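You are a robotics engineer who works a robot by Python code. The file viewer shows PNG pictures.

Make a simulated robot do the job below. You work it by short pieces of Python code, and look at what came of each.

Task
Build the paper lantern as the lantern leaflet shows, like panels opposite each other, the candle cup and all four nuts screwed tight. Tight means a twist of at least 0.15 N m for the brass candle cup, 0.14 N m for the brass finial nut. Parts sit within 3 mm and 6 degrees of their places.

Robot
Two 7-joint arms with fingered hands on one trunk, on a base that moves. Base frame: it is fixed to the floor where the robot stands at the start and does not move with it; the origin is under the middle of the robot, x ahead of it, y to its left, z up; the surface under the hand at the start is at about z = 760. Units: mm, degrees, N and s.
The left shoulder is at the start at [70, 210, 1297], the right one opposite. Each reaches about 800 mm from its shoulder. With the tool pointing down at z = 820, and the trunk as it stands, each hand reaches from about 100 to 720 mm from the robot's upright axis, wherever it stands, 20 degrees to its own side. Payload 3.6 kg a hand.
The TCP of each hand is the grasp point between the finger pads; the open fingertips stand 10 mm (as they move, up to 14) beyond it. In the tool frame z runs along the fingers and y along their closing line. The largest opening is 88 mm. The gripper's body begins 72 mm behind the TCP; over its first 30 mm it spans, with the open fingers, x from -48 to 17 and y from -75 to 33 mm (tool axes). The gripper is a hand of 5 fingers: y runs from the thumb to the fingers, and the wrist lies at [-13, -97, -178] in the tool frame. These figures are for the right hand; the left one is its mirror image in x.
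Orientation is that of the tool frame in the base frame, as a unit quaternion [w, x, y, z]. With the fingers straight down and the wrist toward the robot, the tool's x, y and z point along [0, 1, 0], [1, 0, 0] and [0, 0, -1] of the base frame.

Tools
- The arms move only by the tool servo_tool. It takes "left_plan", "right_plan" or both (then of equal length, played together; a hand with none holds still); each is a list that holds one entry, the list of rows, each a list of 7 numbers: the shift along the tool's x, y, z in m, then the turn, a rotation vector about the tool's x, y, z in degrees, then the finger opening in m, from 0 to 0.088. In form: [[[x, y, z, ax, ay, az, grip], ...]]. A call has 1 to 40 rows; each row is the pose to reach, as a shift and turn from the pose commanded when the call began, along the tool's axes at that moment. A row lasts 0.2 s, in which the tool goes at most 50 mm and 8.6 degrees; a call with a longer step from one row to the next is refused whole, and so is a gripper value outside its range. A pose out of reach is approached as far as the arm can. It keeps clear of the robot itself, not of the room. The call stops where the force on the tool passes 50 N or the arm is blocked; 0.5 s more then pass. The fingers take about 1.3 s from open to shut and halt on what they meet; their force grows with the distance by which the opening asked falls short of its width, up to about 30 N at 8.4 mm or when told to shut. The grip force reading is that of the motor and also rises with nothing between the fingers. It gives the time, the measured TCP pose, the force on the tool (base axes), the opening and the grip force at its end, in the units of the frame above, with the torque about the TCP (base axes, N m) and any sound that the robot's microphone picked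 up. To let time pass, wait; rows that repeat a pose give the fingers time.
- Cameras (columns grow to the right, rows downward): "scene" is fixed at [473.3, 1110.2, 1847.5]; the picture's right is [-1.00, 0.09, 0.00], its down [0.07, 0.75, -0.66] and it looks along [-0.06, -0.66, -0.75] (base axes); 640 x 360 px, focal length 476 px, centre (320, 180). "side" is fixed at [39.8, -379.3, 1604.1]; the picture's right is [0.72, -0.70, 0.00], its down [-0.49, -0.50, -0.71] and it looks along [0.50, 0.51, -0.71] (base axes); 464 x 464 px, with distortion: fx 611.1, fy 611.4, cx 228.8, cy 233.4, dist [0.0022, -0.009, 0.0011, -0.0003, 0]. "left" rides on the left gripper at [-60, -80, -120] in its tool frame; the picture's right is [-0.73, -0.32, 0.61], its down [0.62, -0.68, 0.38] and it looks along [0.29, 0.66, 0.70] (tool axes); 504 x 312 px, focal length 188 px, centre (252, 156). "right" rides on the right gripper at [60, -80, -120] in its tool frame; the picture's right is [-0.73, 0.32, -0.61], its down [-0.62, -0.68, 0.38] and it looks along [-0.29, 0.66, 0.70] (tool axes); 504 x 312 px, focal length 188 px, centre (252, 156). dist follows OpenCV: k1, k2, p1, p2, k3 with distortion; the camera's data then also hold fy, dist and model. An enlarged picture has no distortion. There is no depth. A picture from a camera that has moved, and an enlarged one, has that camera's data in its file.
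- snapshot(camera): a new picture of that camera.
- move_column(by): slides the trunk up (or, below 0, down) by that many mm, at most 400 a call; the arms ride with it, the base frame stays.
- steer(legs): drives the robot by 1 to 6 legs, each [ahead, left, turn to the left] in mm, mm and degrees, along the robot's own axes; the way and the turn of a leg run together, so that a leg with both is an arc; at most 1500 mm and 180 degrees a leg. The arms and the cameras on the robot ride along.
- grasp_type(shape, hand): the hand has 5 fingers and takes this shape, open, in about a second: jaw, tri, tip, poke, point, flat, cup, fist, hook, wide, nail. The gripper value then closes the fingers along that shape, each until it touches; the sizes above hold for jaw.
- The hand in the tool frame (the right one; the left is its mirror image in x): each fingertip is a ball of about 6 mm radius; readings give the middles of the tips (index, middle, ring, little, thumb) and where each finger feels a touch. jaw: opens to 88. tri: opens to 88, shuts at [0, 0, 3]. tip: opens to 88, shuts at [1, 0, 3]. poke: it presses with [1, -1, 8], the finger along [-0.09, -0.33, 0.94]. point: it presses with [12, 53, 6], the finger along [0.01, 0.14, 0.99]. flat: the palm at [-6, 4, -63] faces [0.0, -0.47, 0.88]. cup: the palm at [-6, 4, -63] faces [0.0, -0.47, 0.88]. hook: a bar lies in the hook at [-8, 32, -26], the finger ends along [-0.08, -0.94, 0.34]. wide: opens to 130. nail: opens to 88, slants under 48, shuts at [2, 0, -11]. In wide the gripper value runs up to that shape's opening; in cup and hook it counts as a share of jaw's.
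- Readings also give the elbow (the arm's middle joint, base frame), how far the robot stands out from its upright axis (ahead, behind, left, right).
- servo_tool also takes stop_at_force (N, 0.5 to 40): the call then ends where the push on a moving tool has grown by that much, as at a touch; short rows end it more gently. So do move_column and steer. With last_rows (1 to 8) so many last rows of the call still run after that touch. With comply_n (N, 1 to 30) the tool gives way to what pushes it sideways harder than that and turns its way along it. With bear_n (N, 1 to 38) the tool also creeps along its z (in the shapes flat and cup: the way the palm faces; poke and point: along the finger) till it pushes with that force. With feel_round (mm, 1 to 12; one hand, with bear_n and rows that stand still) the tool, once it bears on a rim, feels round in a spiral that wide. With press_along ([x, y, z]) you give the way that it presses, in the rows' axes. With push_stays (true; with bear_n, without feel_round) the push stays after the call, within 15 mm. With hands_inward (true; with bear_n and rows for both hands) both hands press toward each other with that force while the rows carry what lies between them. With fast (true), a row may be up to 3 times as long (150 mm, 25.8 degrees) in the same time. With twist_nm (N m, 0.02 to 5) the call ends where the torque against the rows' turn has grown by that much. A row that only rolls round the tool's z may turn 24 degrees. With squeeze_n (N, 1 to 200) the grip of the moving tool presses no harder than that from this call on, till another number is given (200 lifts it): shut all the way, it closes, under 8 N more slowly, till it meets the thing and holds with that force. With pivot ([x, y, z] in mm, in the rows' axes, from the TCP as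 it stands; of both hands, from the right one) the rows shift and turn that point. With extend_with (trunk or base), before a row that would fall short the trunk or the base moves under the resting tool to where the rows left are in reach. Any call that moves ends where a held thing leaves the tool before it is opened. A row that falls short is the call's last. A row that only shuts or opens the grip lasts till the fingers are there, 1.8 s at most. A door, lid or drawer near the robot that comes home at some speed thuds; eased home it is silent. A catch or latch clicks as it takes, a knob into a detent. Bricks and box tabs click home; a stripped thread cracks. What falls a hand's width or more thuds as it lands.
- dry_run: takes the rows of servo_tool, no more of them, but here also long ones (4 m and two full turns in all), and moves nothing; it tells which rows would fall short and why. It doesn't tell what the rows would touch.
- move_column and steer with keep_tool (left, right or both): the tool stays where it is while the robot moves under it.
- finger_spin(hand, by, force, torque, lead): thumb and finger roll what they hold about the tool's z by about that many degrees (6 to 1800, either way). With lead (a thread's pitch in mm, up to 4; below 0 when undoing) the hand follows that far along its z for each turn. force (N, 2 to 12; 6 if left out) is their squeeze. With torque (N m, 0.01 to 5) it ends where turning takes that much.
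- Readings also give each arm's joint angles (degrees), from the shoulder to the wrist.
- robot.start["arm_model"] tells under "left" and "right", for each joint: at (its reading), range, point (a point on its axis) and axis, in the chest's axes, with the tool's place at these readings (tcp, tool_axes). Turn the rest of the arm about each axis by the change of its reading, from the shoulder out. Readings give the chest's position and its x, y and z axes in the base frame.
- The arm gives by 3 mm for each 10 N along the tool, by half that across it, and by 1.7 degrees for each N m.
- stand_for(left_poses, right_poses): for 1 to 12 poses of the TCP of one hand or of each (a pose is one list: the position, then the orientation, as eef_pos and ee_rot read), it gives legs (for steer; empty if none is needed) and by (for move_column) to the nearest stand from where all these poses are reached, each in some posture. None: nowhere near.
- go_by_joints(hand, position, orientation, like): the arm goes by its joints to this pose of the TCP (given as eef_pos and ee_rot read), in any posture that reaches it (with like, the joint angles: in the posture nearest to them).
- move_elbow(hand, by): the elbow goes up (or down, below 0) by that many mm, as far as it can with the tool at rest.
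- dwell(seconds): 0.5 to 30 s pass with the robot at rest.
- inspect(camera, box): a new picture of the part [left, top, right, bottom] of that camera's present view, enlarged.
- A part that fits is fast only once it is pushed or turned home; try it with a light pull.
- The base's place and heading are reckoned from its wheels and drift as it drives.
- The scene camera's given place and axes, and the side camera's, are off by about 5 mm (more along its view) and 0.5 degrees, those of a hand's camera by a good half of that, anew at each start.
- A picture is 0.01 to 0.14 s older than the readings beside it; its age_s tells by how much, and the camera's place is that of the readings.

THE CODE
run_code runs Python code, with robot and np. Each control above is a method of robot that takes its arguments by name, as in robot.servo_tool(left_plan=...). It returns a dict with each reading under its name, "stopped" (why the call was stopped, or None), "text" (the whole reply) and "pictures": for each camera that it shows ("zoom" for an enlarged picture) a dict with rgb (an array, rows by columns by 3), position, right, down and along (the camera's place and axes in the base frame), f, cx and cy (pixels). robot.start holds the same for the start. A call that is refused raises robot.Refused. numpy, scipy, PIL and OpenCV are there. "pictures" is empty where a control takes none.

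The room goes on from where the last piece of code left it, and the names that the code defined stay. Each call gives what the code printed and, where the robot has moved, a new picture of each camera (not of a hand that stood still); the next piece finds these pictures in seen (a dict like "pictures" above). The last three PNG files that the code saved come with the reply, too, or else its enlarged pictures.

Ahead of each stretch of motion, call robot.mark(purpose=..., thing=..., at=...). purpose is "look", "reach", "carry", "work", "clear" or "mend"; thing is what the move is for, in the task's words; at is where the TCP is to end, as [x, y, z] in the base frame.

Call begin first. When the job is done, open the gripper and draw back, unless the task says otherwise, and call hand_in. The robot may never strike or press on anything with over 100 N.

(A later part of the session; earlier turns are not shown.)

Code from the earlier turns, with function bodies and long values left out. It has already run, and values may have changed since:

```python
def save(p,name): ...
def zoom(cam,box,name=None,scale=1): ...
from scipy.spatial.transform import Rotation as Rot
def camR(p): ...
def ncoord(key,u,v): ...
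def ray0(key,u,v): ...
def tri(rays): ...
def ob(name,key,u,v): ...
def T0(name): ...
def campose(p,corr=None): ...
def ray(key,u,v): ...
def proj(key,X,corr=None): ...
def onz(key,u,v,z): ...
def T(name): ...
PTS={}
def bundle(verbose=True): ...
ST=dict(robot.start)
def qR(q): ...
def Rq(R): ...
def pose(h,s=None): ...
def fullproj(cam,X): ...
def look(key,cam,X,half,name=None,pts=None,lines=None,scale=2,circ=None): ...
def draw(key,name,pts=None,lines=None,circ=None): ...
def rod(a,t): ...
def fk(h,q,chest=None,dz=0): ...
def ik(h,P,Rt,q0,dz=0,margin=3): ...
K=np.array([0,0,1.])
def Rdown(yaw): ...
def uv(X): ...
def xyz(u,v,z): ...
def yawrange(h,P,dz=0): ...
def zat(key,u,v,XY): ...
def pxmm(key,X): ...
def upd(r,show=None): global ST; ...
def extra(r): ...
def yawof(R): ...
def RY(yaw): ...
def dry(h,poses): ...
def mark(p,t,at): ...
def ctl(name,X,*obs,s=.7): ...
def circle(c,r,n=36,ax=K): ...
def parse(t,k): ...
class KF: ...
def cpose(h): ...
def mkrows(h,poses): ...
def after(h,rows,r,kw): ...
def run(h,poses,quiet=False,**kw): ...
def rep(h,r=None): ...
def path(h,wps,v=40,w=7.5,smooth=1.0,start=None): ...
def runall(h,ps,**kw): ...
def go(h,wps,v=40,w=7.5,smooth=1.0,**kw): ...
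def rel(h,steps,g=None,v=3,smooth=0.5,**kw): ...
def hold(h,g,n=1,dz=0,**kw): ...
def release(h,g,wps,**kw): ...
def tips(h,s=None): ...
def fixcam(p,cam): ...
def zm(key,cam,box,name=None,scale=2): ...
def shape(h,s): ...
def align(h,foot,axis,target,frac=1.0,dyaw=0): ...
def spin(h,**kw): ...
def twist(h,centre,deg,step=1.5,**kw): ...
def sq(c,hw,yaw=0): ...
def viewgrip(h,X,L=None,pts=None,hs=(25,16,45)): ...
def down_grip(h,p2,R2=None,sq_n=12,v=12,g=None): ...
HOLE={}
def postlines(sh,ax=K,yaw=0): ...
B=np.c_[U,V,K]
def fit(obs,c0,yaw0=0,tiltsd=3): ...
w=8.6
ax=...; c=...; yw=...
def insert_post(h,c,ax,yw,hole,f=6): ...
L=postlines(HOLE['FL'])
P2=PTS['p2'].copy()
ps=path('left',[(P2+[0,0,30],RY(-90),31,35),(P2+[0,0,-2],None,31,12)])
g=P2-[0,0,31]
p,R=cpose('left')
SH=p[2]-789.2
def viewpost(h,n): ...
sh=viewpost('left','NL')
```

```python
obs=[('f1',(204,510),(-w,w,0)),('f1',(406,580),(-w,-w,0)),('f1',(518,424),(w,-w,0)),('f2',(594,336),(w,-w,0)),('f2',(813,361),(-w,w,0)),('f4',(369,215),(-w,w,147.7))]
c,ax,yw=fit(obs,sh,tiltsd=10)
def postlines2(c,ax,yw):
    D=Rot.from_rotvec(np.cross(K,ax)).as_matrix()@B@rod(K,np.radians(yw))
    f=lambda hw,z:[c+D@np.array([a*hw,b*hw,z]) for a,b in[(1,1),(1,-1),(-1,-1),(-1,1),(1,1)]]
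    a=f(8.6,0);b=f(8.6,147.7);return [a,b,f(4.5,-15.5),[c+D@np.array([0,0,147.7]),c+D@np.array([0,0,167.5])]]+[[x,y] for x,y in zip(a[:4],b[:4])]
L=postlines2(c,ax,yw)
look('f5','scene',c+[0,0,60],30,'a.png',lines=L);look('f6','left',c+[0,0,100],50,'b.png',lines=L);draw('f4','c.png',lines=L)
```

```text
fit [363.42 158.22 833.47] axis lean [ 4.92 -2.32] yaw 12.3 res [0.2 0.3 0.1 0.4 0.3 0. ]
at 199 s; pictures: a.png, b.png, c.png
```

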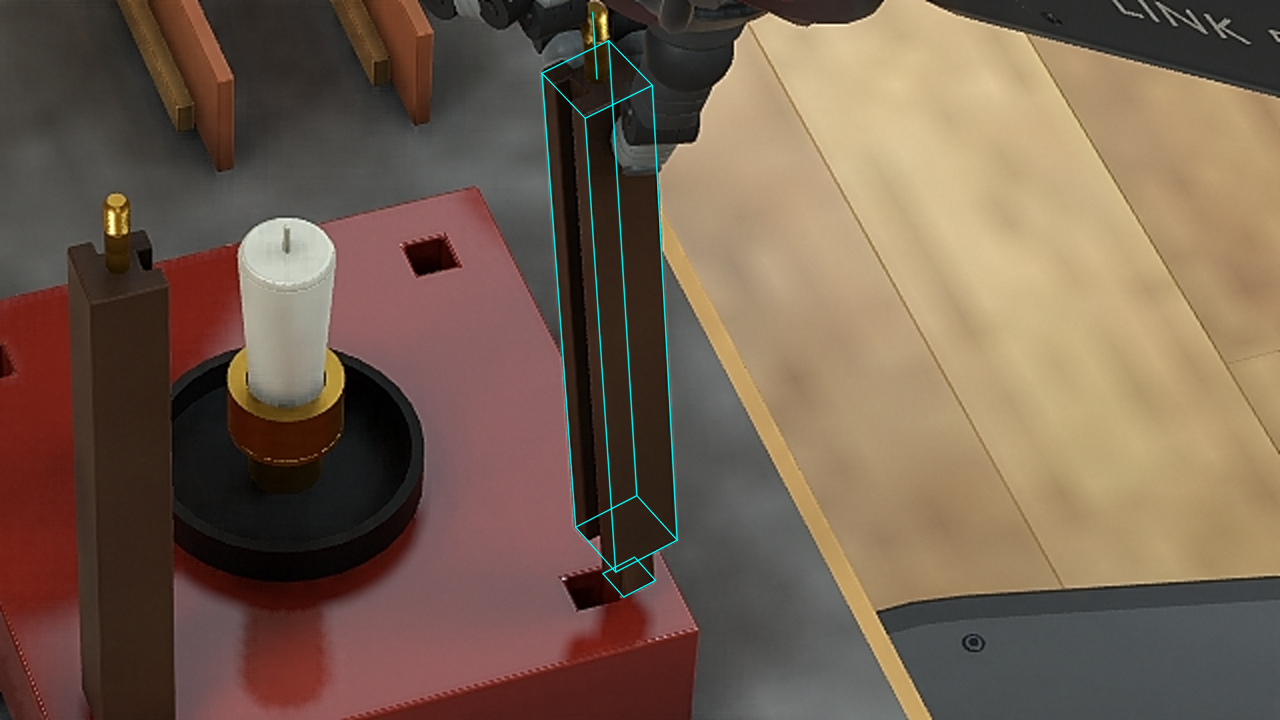

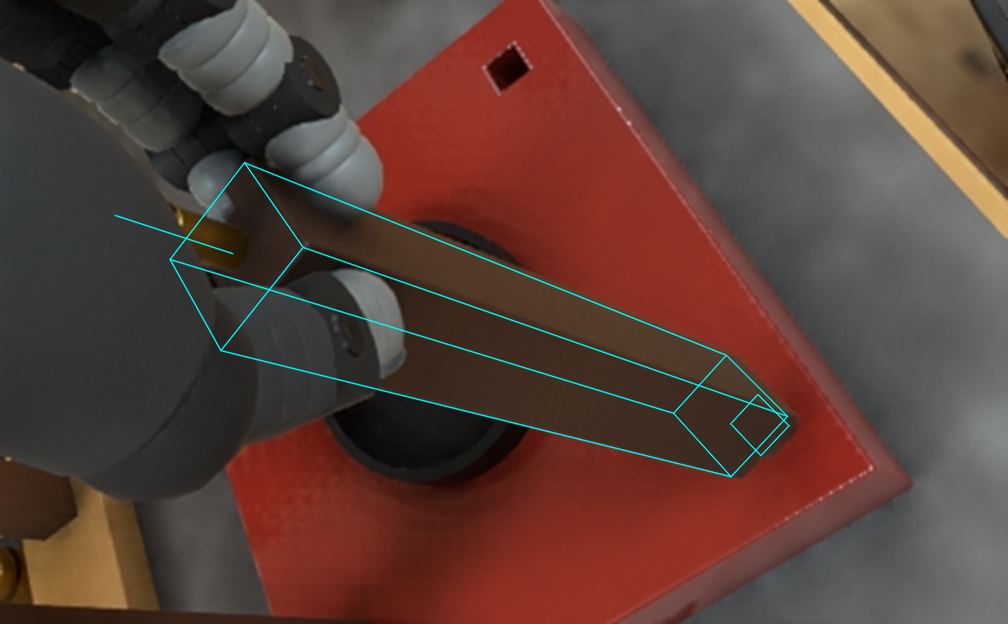

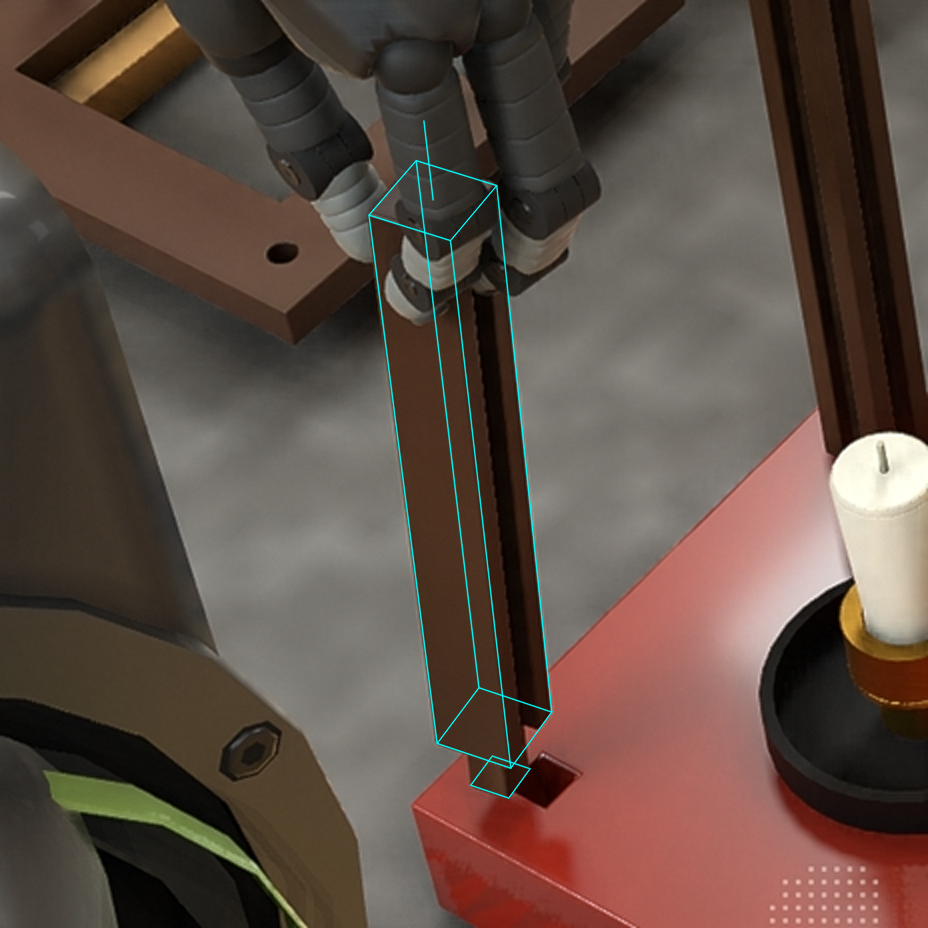

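```python
p2,R2=align('left',c,ax,HOLE['NL']+[0,0,20.5],1.0,-yw)
go('left',[(p2,R2,0,6)],w=4,smooth=0.7)
L=postlines2(HOLE['NL']+[0,0,20.5],K,0)+[sq(HOLE['NL'],6.1)]
look('f1','side',HOLE['NL']+[0,0,18],22,'a.png',lines=L);look('f2','scene',HOLE['NL']+[0,0,18],14,'b.png',lines=L);look('f4','side',HOLE['NL']+[0,0,100],60,'c.png',lines=L)
```

```text
left t=200.6 uvz=[364.71 158.32 973.  ] cmd=[364.48 157.74 971.98] yaw=-102.4 zax=[ 4.29 -3.32] w=9.5 gf=11.9 F=[-0.9   0.53  0.5 ] M=[0.024, 0.015, 0.03] q=[18.7, 86.5, -49.8, 128.8, 102.5, -40.7, -66.5] chz=1295.6
    left joints allow a turn about the tool's z of: [170.0, -20.0] | ['left_touch: [[-2.4, 3.7, 2.0], [7.6, 8.8, 3.8], -, -, [2.0, -6.7, 2.6]]']
at 201 s; pictures: scene, left, side, a.png, b.png, c.png
```

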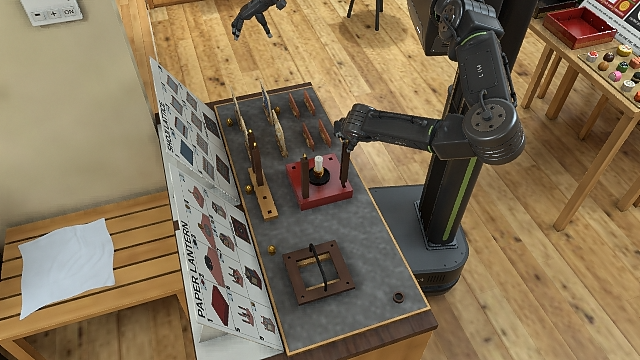

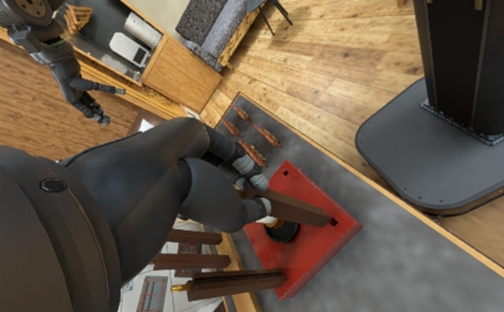

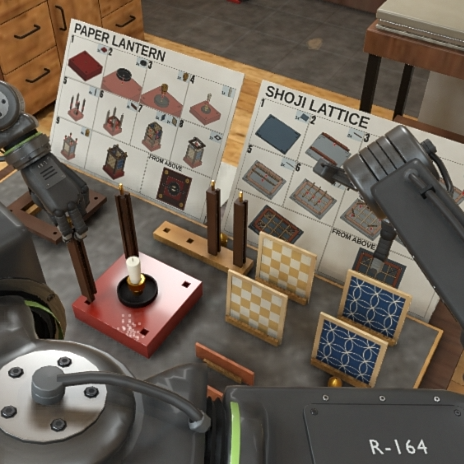

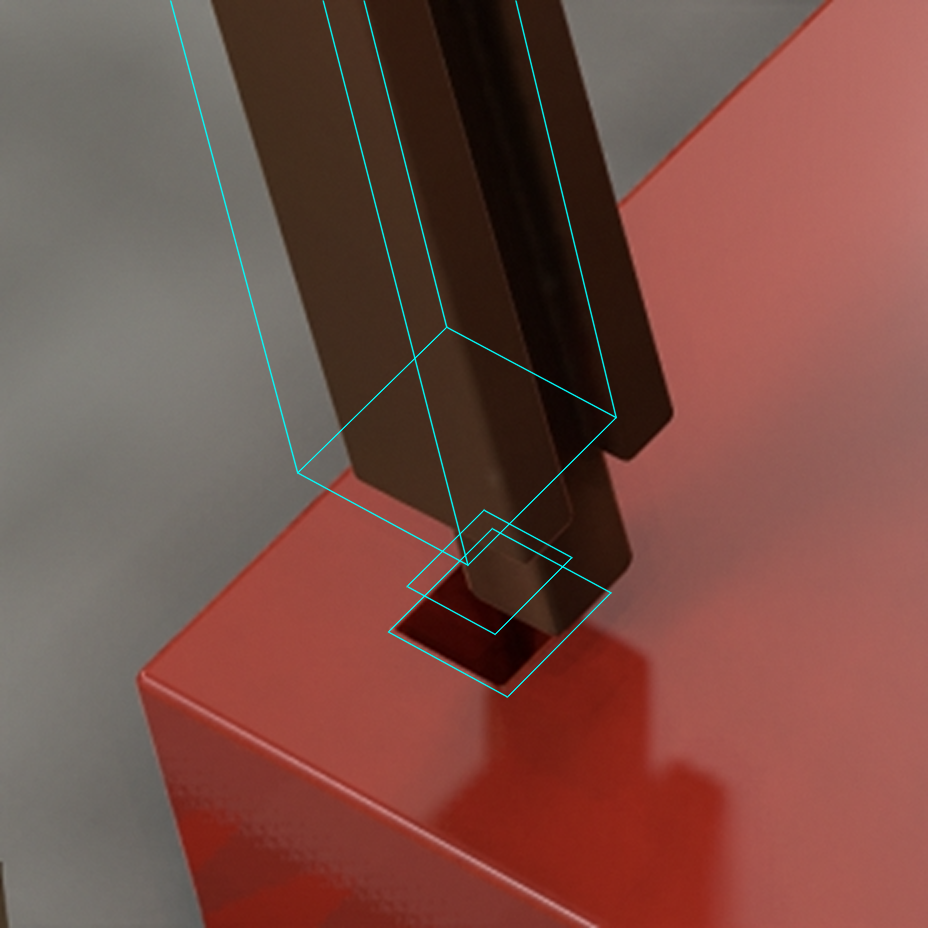

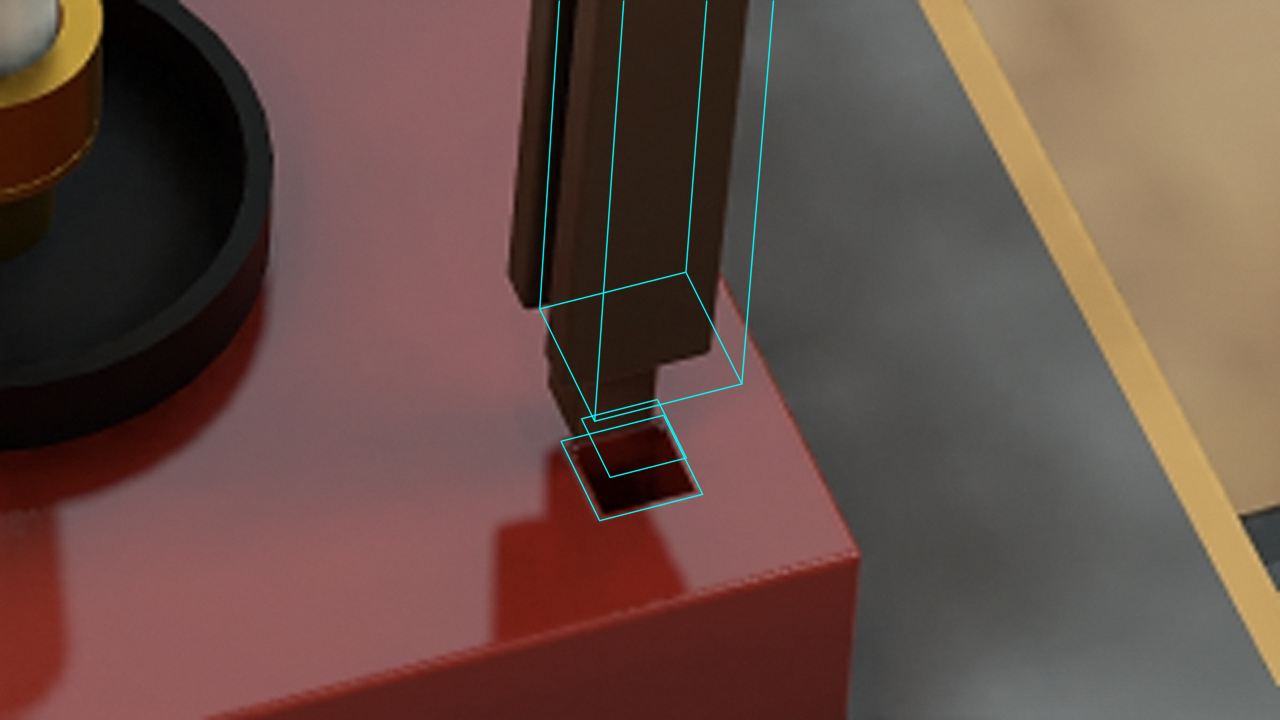

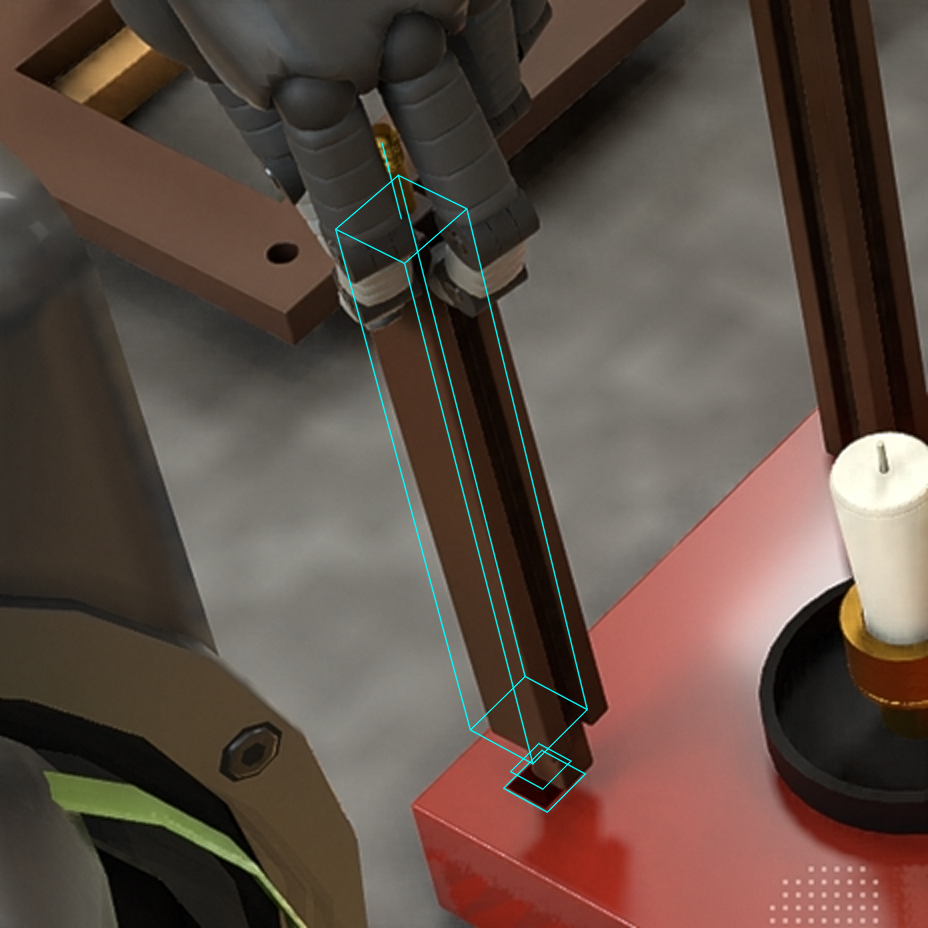

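```python
obs=[('f1',(355,475),(-w,w,0)),('f1',(525,564),(-w,-w,0)),('f1',(674,414),(w,-w,0)),('f2',(508,276),(w,-w,0)),('f2',(711,350),(-w,w,0)),('f4',(386,130),(0,0,167.5)),
 ('f1',(470,588),(-4.5,4.5,-15.5)),('f1',(557,637),(-4.5,-4.5,-15.5)),('f1',(633,558),(4.5,-4.5,-15.5))]
c,ax,yw=fit(obs,c,tiltsd=10)
p2,R2=align('left',c,ax,HOLE['NL']+[0,0,17.5],1.0,-yw)
r=go('left',[(p2,R2,0,3.5),(p2-[0,0,6],None,0,3),(p2-[0,0,20],None,0,4)],smooth=0.4,stop_at_force=5);print(p2[2]-17.5)
L=postlines2(HOLE['NL'],K,0)+[sq(HOLE['NL'],6.1)]
look('f1','side',HOLE['NL']+[0,0,18],22,'a.png',lines=L);look('f2','scene',HOLE['NL']+[0,0,18],14,'b.png',lines=L);look('f4','side',HOLE['NL']+[0,0,100],60,'c.png',lines=L)
```

```text
fit [371.39 149.93 833.29] axis lean [0.14 1.81] yaw 0.3 res [0.1 0.2 0.  0.3 0.2 0.  0.2 0.1 0.1]
   (pose differs from commanded) [-0.73 -0.03  4.15] [ 0.05  0.06 -0.09]
left t=203.0 uvz=[361.63 157.95 952.1 ] cmd=[361.64 157.95 952.04] yaw=-102.8 zax=[ 4.35 -1.5 ] w=11.0 gf=12.0 F=[ 0.15  0.17 -0.1 ] M=[-0.029, 0.007, 0.01] q=[17.7, 83.6, -51.1, 127.6, 96.5, -41.4, -63.9] chz=1295.6
    left joints allow a turn about the tool's z of: [170.0, -20.0] | stopped in row 8 (left hand): the force on the tool changed by as much as was asked; the commanded pose now lies on the row's line, as far along as the tool got | ['left_touch: [[-1.6, 4.9, 1.3], [7.0, 9.0, 3.7], -, -, [2.0, -7.0, 2.2]]']
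950.4491582041587
at 203 s; pictures: scene, left, side, a.png, b.png, c.png
```

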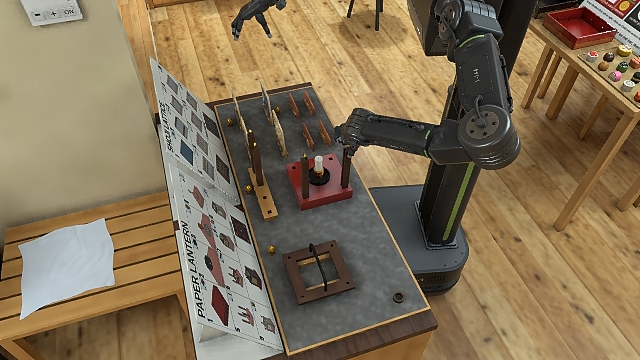

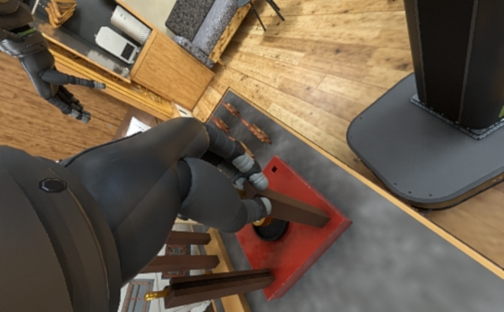

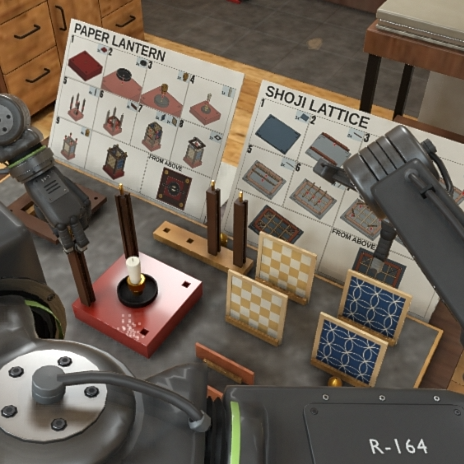

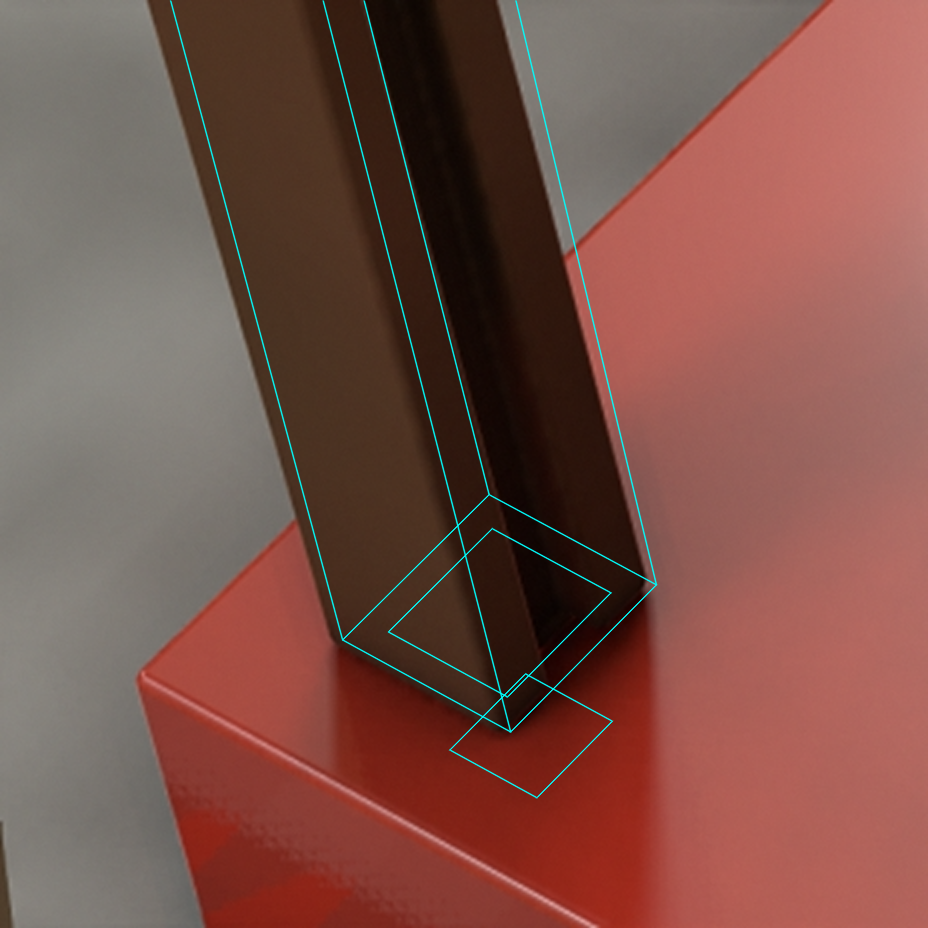

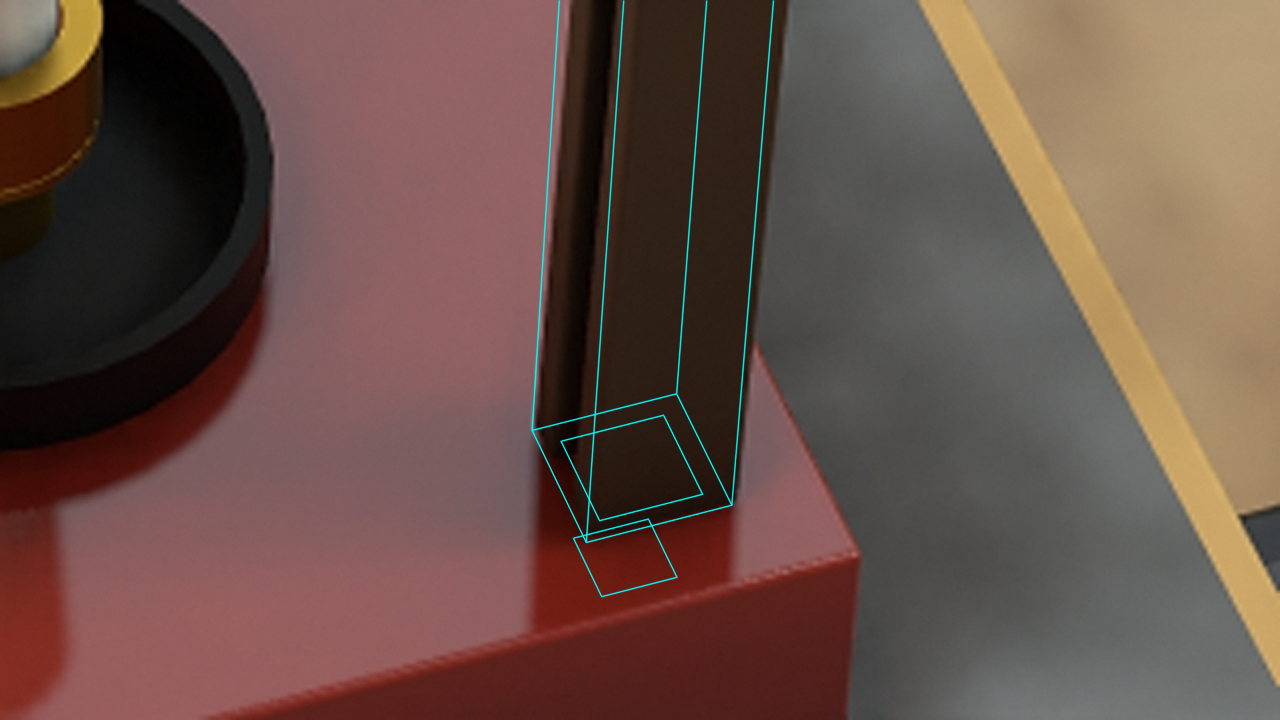

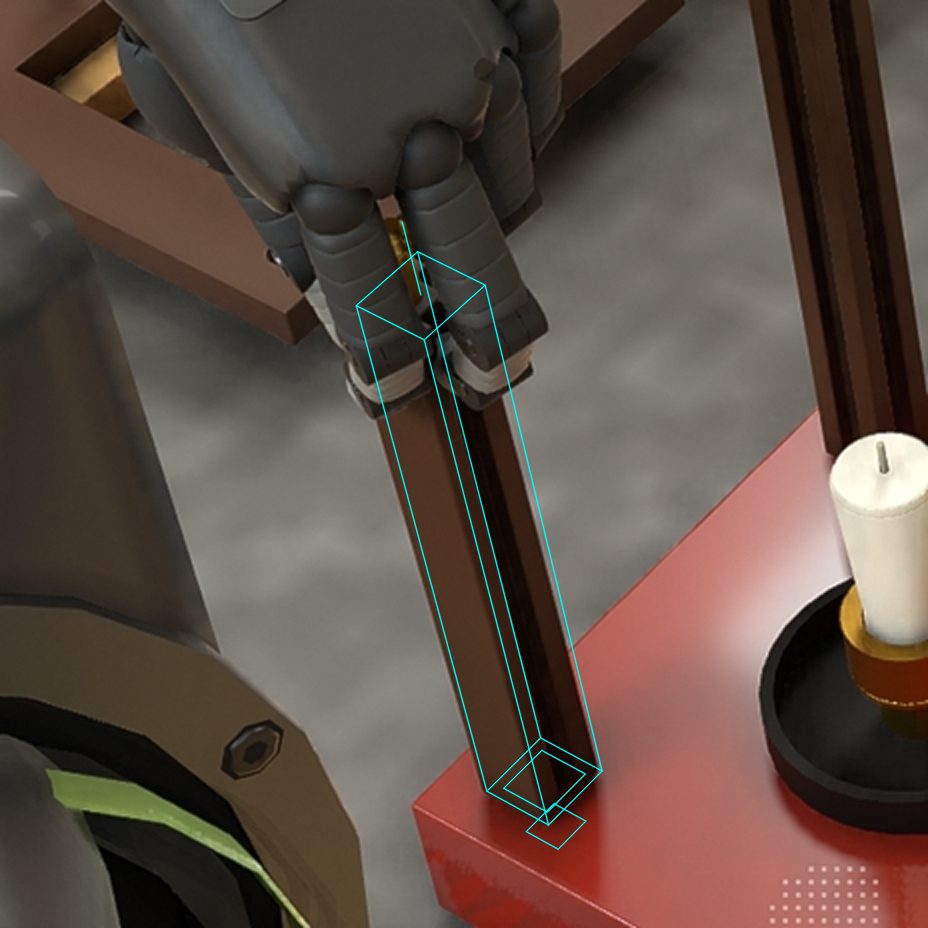

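```python
P3=PTS['p3'].copy();P4=PTS['p4'].copy()
def drypts(h,wps):
    "coarse dry run through (pos,yaw) points, turning at most 45 deg a row"
    ps=[];p,R=cpose(h);y=yawof(R);idx=[]
    for P,yw in wps:
        n=max(1,int(np.ceil(abs(yw-y)/60)))
        for i in range(1,n+1): ps.append((p+(P-p)*i/n,RY(y+(yw-y)*i/n),30))
        p,y=P,yw; idx.append(len(ps))
    r=robot.dry_run(**{h+'_plan':[mkrows(h,ps)]}); print(idx,extra(r).split('| '+h+' fingertips')[0]); return r
p,R=cpose('left'); up=np.array([0,0,1.])
drypts('left',[(p+50*up,-100),(P3+40*up,-90),(P3-31*up,-90),(P3+30*up,-90),(HOLE['NR']+175*up,0),(HOLE['NR']+137*up,0),(HOLE['NR']+190*up,0),(P4+40*up,0),(P4-31*up,0),(P4+30*up,0),(HOLE['FR']+175*up,-180),(HOLE['FR']+137*up,-180)])
drypts('left',[(p+50*up,-100),(P3+40*up,0),(P3-31*up,0),(P3+30*up,0),(HOLE['FR']+175*up,-180),(HOLE['FR']+137*up,-180),(HOLE['FR']+190*up,-180),(P4+40*up,-90),(P4-31*up,-90),(P4+30*up,-90),(HOLE['NR']+175*up,0),(HOLE['NR']+137*up,0)])
drypts('right',[(P4+60*up,0),(P4-31*up,0),(P4+30*up,0),(HOLE['NR']+175*up,90),(HOLE['NR']+137*up,90)])
```

```text
[1, 2, 3, 4, 6, 7, 8, 9, 10, 11, 14, 15] left hand would fall short: row 8 (row 8: joint 4, 6 at its end (1 is at the shoulder); short by 10.0 mm and 0.0 degrees; another posture of the arm reaches the last pose; with extend_with the robot looks for a place from which the rows are in reach) 
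[1, 3, 4, 5, 8, 9, 10, 12, 13, 14, 16, 17] left hand would fall short: row 15 (row 15: joint 3 at its end (1 is at the shoulder); short by 53.0 mm and 21.0 degrees; another posture of the arm reaches the last pose; with extend_with the robot looks for a place from which the rows are in reach) 
[1, 2, 3, 5, 6] every row is in reach
at 203 s; pictures: scene, side
```

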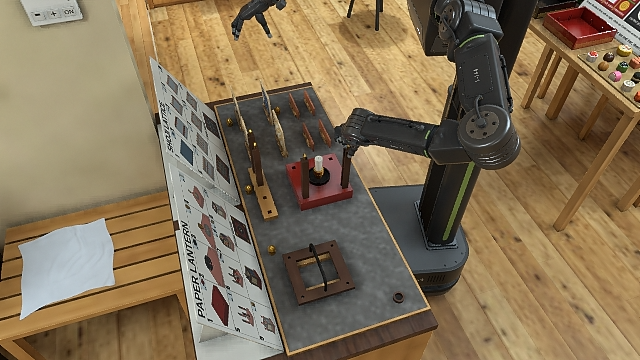

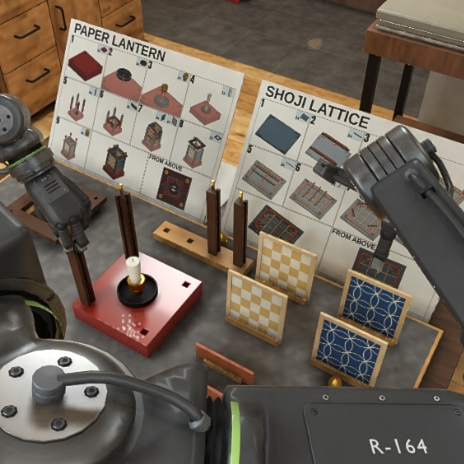

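```python
p,R=cpose('left')
mark('clear','post',p+[0,0,50])
runall('left',release('left',38,[(p+xyz(0,0,52),RY(-98),38,20)]))
mark('reach','post',P3-[0,0,32])
shape('left','tip')
ps=path('left',[(xyz(520,80,1010),RY(-90),50,40),(P3+[0,0,30],RY(-90),31,30),(P3+[0,0,-2],None,31,12)])
runall('left',ps);print(ST['left_fingertips'])
viewgrip('left',P3-[0,0,10],[sq(P3-[0,0,19.8],8.6)],[P3])
```

```text
left t=205.7 uvz=[ 361.66  157.64 1002.1 ] cmd=[ 361.6   157.77 1003.06] yaw=-98.0 zax=[0.12 0.04] w=39.1 gf=0.1 F=[-0.07  0.53  0.5 ] M=[0.022, 0.005, -0.01] q=[22.0, 87.8, -46.7, 132.2, 101.2, -46.7, -53.6] chz=1295.6
    left joints allow a turn about the tool's z of: [40.0, -30.0] | []
left tip 78.0 [[-1.3, 48.1, 1.9], [6.8, -2.8, -37.8], [21.2, -5.5, -46.3], [30.7, -7.2, -51.9], [-0.2, -50.7, 1.4]]
left t=209.9 uvz=[591.64  51.27 955.9 ] cmd=[591.34  51.41 956.24] yaw=-90.0 zax=[0.02 0.04] w=30.1 gf=0.0 F=[ 0.02  0.1  -0.3 ] M=[-0.031, -0.044, 0.02] q=[50.2, 40.1, -53.2, 75.0, 89.9, -67.6, -57.4] chz=1296.7
    left joints allow a turn about the tool's z of: [40.0, -100.0] | []
[[0.4, 20.9, 2.4], [6.7, -2.8, -40.3], [21.2, -5.5, -46.3], [30.7, -7.2, -51.9], [0.0, -23.0, 2.4]]
at 210 s; pictures: scene, left, side, a.png, b.png, c.png
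```

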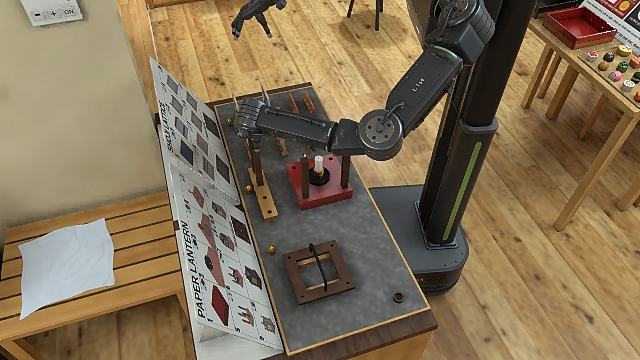

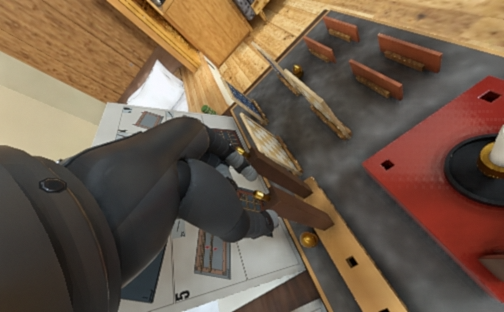

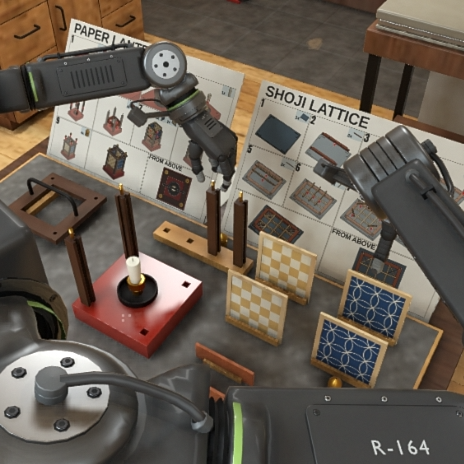

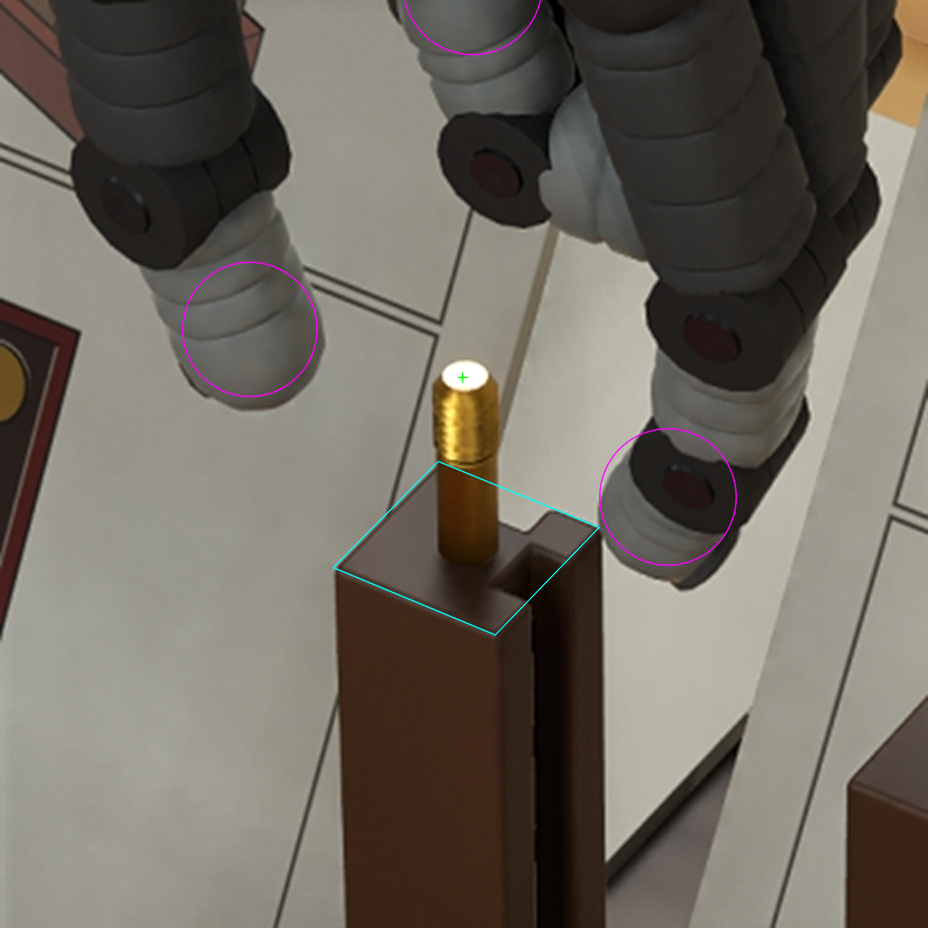

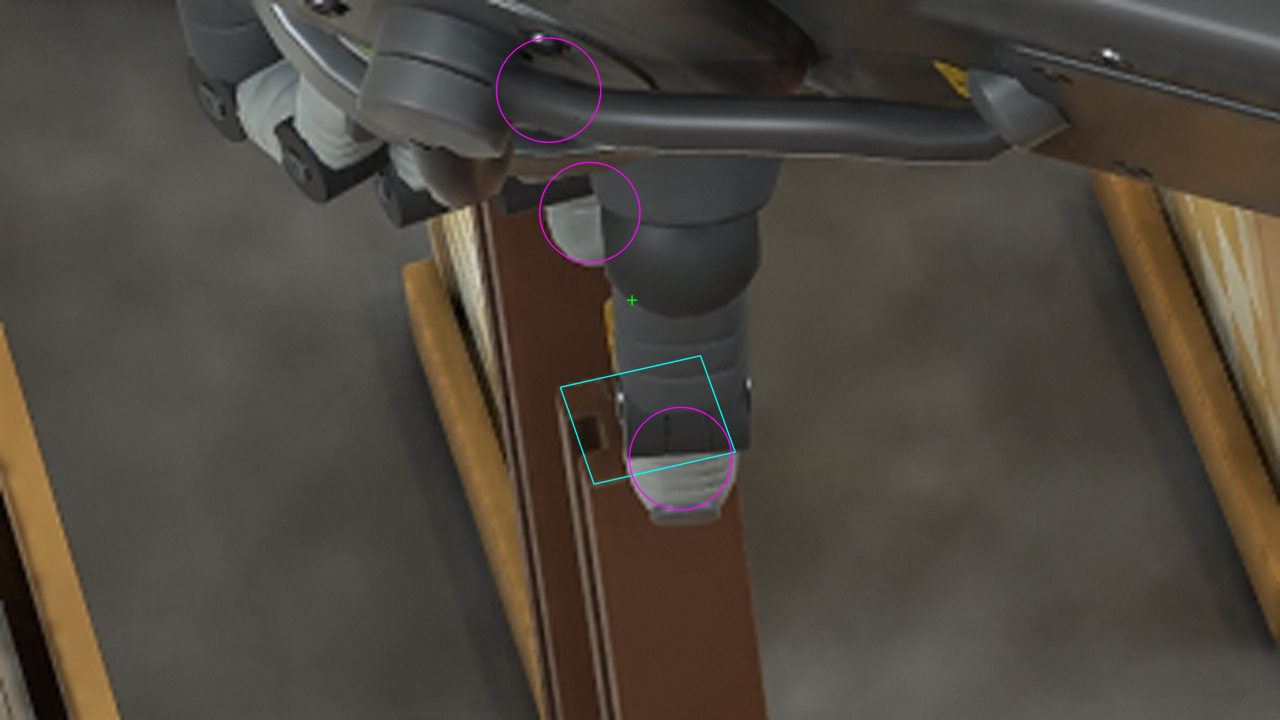

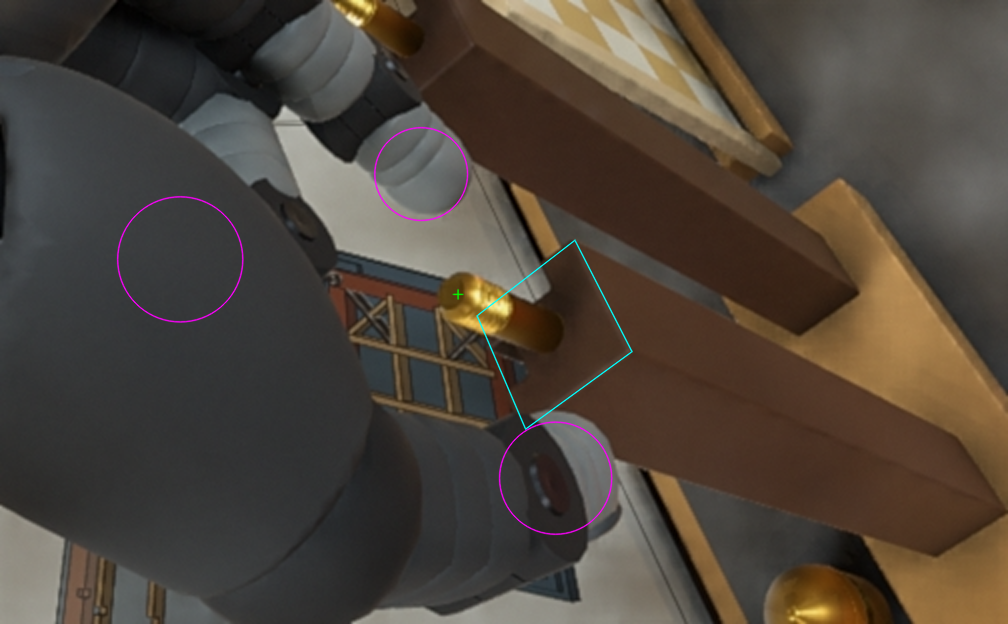

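```python
p,R=cpose('left')
X,e=tri([ray('f1',497,172),ray('f3',297,220)]);print(R.T@(X-p),e)
X,e=tri([ray('f1',497,172),ray('f2',590,180)]);print(R.T@(X-p),e)
def RT(yaw,tilt): return RY(yaw)@rod(np.array([0,1.,0]),np.radians(tilt))
for t in(15,-15): print(t,RT(-90,t).T@K)
def drylist(h,wps):
    ps=[];p,R=cpose(h);y=yawof(R);idx=[];t0=0
    for P,yw,t in wps:
        n=max(1,int(np.ceil(abs(yw-y)/60)))
        for i in range(1,n+1): ps.append((p+(P-p)*i/n,RT(y+(yw-y)*i/n,t0+(t-t0)*i/n),30))
        p,y,t0=P,yw,t; idx.append(len(ps))
    r=robot.dry_run(**{h+'_plan':[mkrows(h,ps)]}); print(idx,extra(r).split('| '+h+' fingertips')[0]); return r
t=-15 if (RT(-90,-15).T@K)[0]<0 else 15; print(t)
drylist('left',[(P3-31*up,-90,t),(P3+30*up,-90,t),(HOLE['NR']+175*up,0,t),(HOLE['NR']+137*up,0,t),(HOLE['NR']+190*up,0,t),(P4+40*up,0,t),(P4-31*up,0,t),(P4+30*up,0,t),(HOLE['FR']+175*up,-180,t),(HOLE['FR']+137*up,-180,t),(HOLE['FR']+190*up,-180,t)])
```

```text
[  1.3    3.22 -26.42] [0.43, 0.43]
[  3.53   0.6  -22.69] [0.85, 0.85]
15 [ 0.26  0.   -0.97]
-15 [-0.26  0.   -0.97]
-15
[1, 2, 4, 5, 6, 7, 8, 9, 12, 13, 14] left hand would fall short: row 4, 6, 12, 14 (row 4: joint 4 at its end (1 is at the shoulder); short by 22.0 mm and 9.0 degrees; the last pose is in reach with the trunk moved by 50.0 mm; with extend_with the robot looks for a place from which the rows are in reach)
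at 210 s; pictures: scene, side
```

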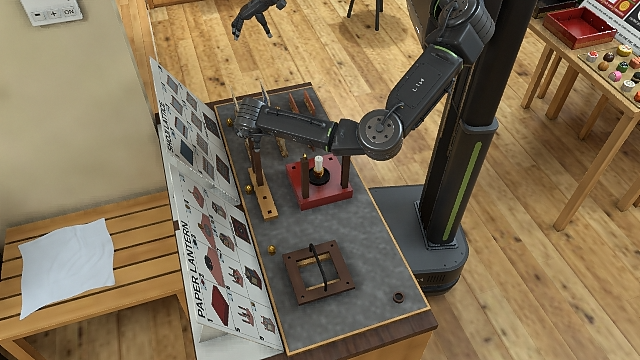

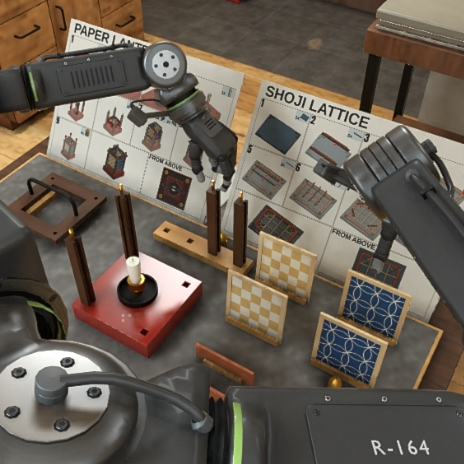

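```python
t=-10
drylist('left',[(P3-29*up,-90,t),(P3+25*up,-90,t),(HOLE['NR']+163*up,0,t),(HOLE['NR']+140*up,0,t),(HOLE['NR']+182*up,-8,t),(P4+30*up,0,t),(P4-29*up,0,t),(P4+25*up,0,t),(HOLE['FR']+165*up,-180,t),(HOLE['FR']+140*up,-180,t),(HOLE['FR']+182*up,-180,t)])
for dz in(0,50,100):
    for n,P,y in[('NR',HOLE['NR']+165*up,0),('FR',HOLE['FR']+165*up,-180),('P4',P4-29*up,0)]:
        w_=P+RT(y,t)@np.array([13,-97,-178.]); print(dz,n,np.linalg.norm(w_-np.array([70,210,1297+dz])))
```

```text
[1, 2, 4, 5, 6, 7, 8, 9, 12, 13, 14] left hand would fall short: row 4, 6 (row 4: joint 4, 6 at its end (1 is at the shoulder); short by 10.0 mm and 4.0 degrees; another posture of the arm reaches the last pose; with extend_with the robot looks for a place from which the rows are in reach) 
0 NR 237.09957967498795
0 FR 522.5416935694708
0 P4 447.3477383319612
50 NR 271.0209868430961
50 FR 538.7819467519308
50 P4 471.2157228708234
100 NR 309.33564284892134
100 FR 559.0368062776816
100 P4 498.9674498107312
at 210 s; pictures: scene, side
```

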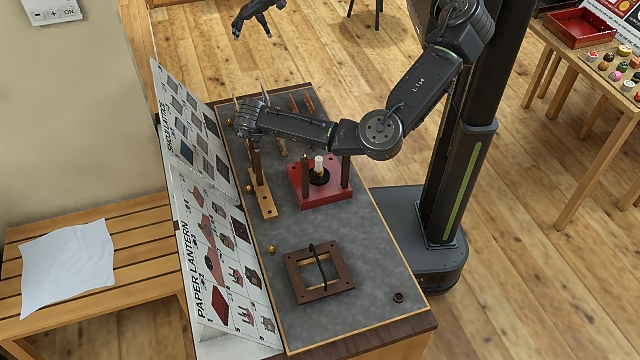

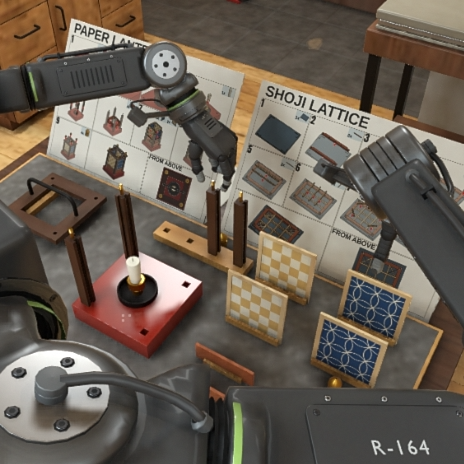

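```python
Rg=RT(-90,-10); p,R=cpose('left')
ball=np.r_[P3[:2],928.5]; tcp=ball-Rg@np.array([0,0,2.6])
ps=path('left',[(tcp+[0,0,14],Rg,31,8),(tcp,None,31,8)],w=5,smooth=0.6); ps.append((ps[-1][0],ps[-1][1],0))
run('left',ps,squeeze_n=12);print(ST['left_fingertips'])
viewgrip('left',P3-[0,0,20],[sq(P3-[0,0,19.8],8.6)],[P3])
```

```text
left t=212.9 uvz=[593.66  51.08 931.8 ] cmd=[592.28  51.47 931.39] yaw=-90.0 zax=[-9.88 -0.06] w=11.7 gf=12.1 F=[-0.68  0.58  0.4 ] M=[-0.01, 0.002, 0.02] q=[54.8, 34.7, -58.5, 59.6, 98.5, -72.5, -62.4] chz=1294.9
    left joints allow a turn about the tool's z of: [20.0, -170.0] | ['left_touch: [[-1.3, 8.1, 3.1], -, -, -, [0.0, -9.2, 2.0]]']
[[-1.5, 10.5, 2.9], [6.9, -2.6, -45.1], [21.0, -6.0, -50.7], [30.5, -5.4, -55.9], [0.2, -13.3, 2.1]]
at 213 s; pictures: scene, left, side, a.png, b.png, c.png
```

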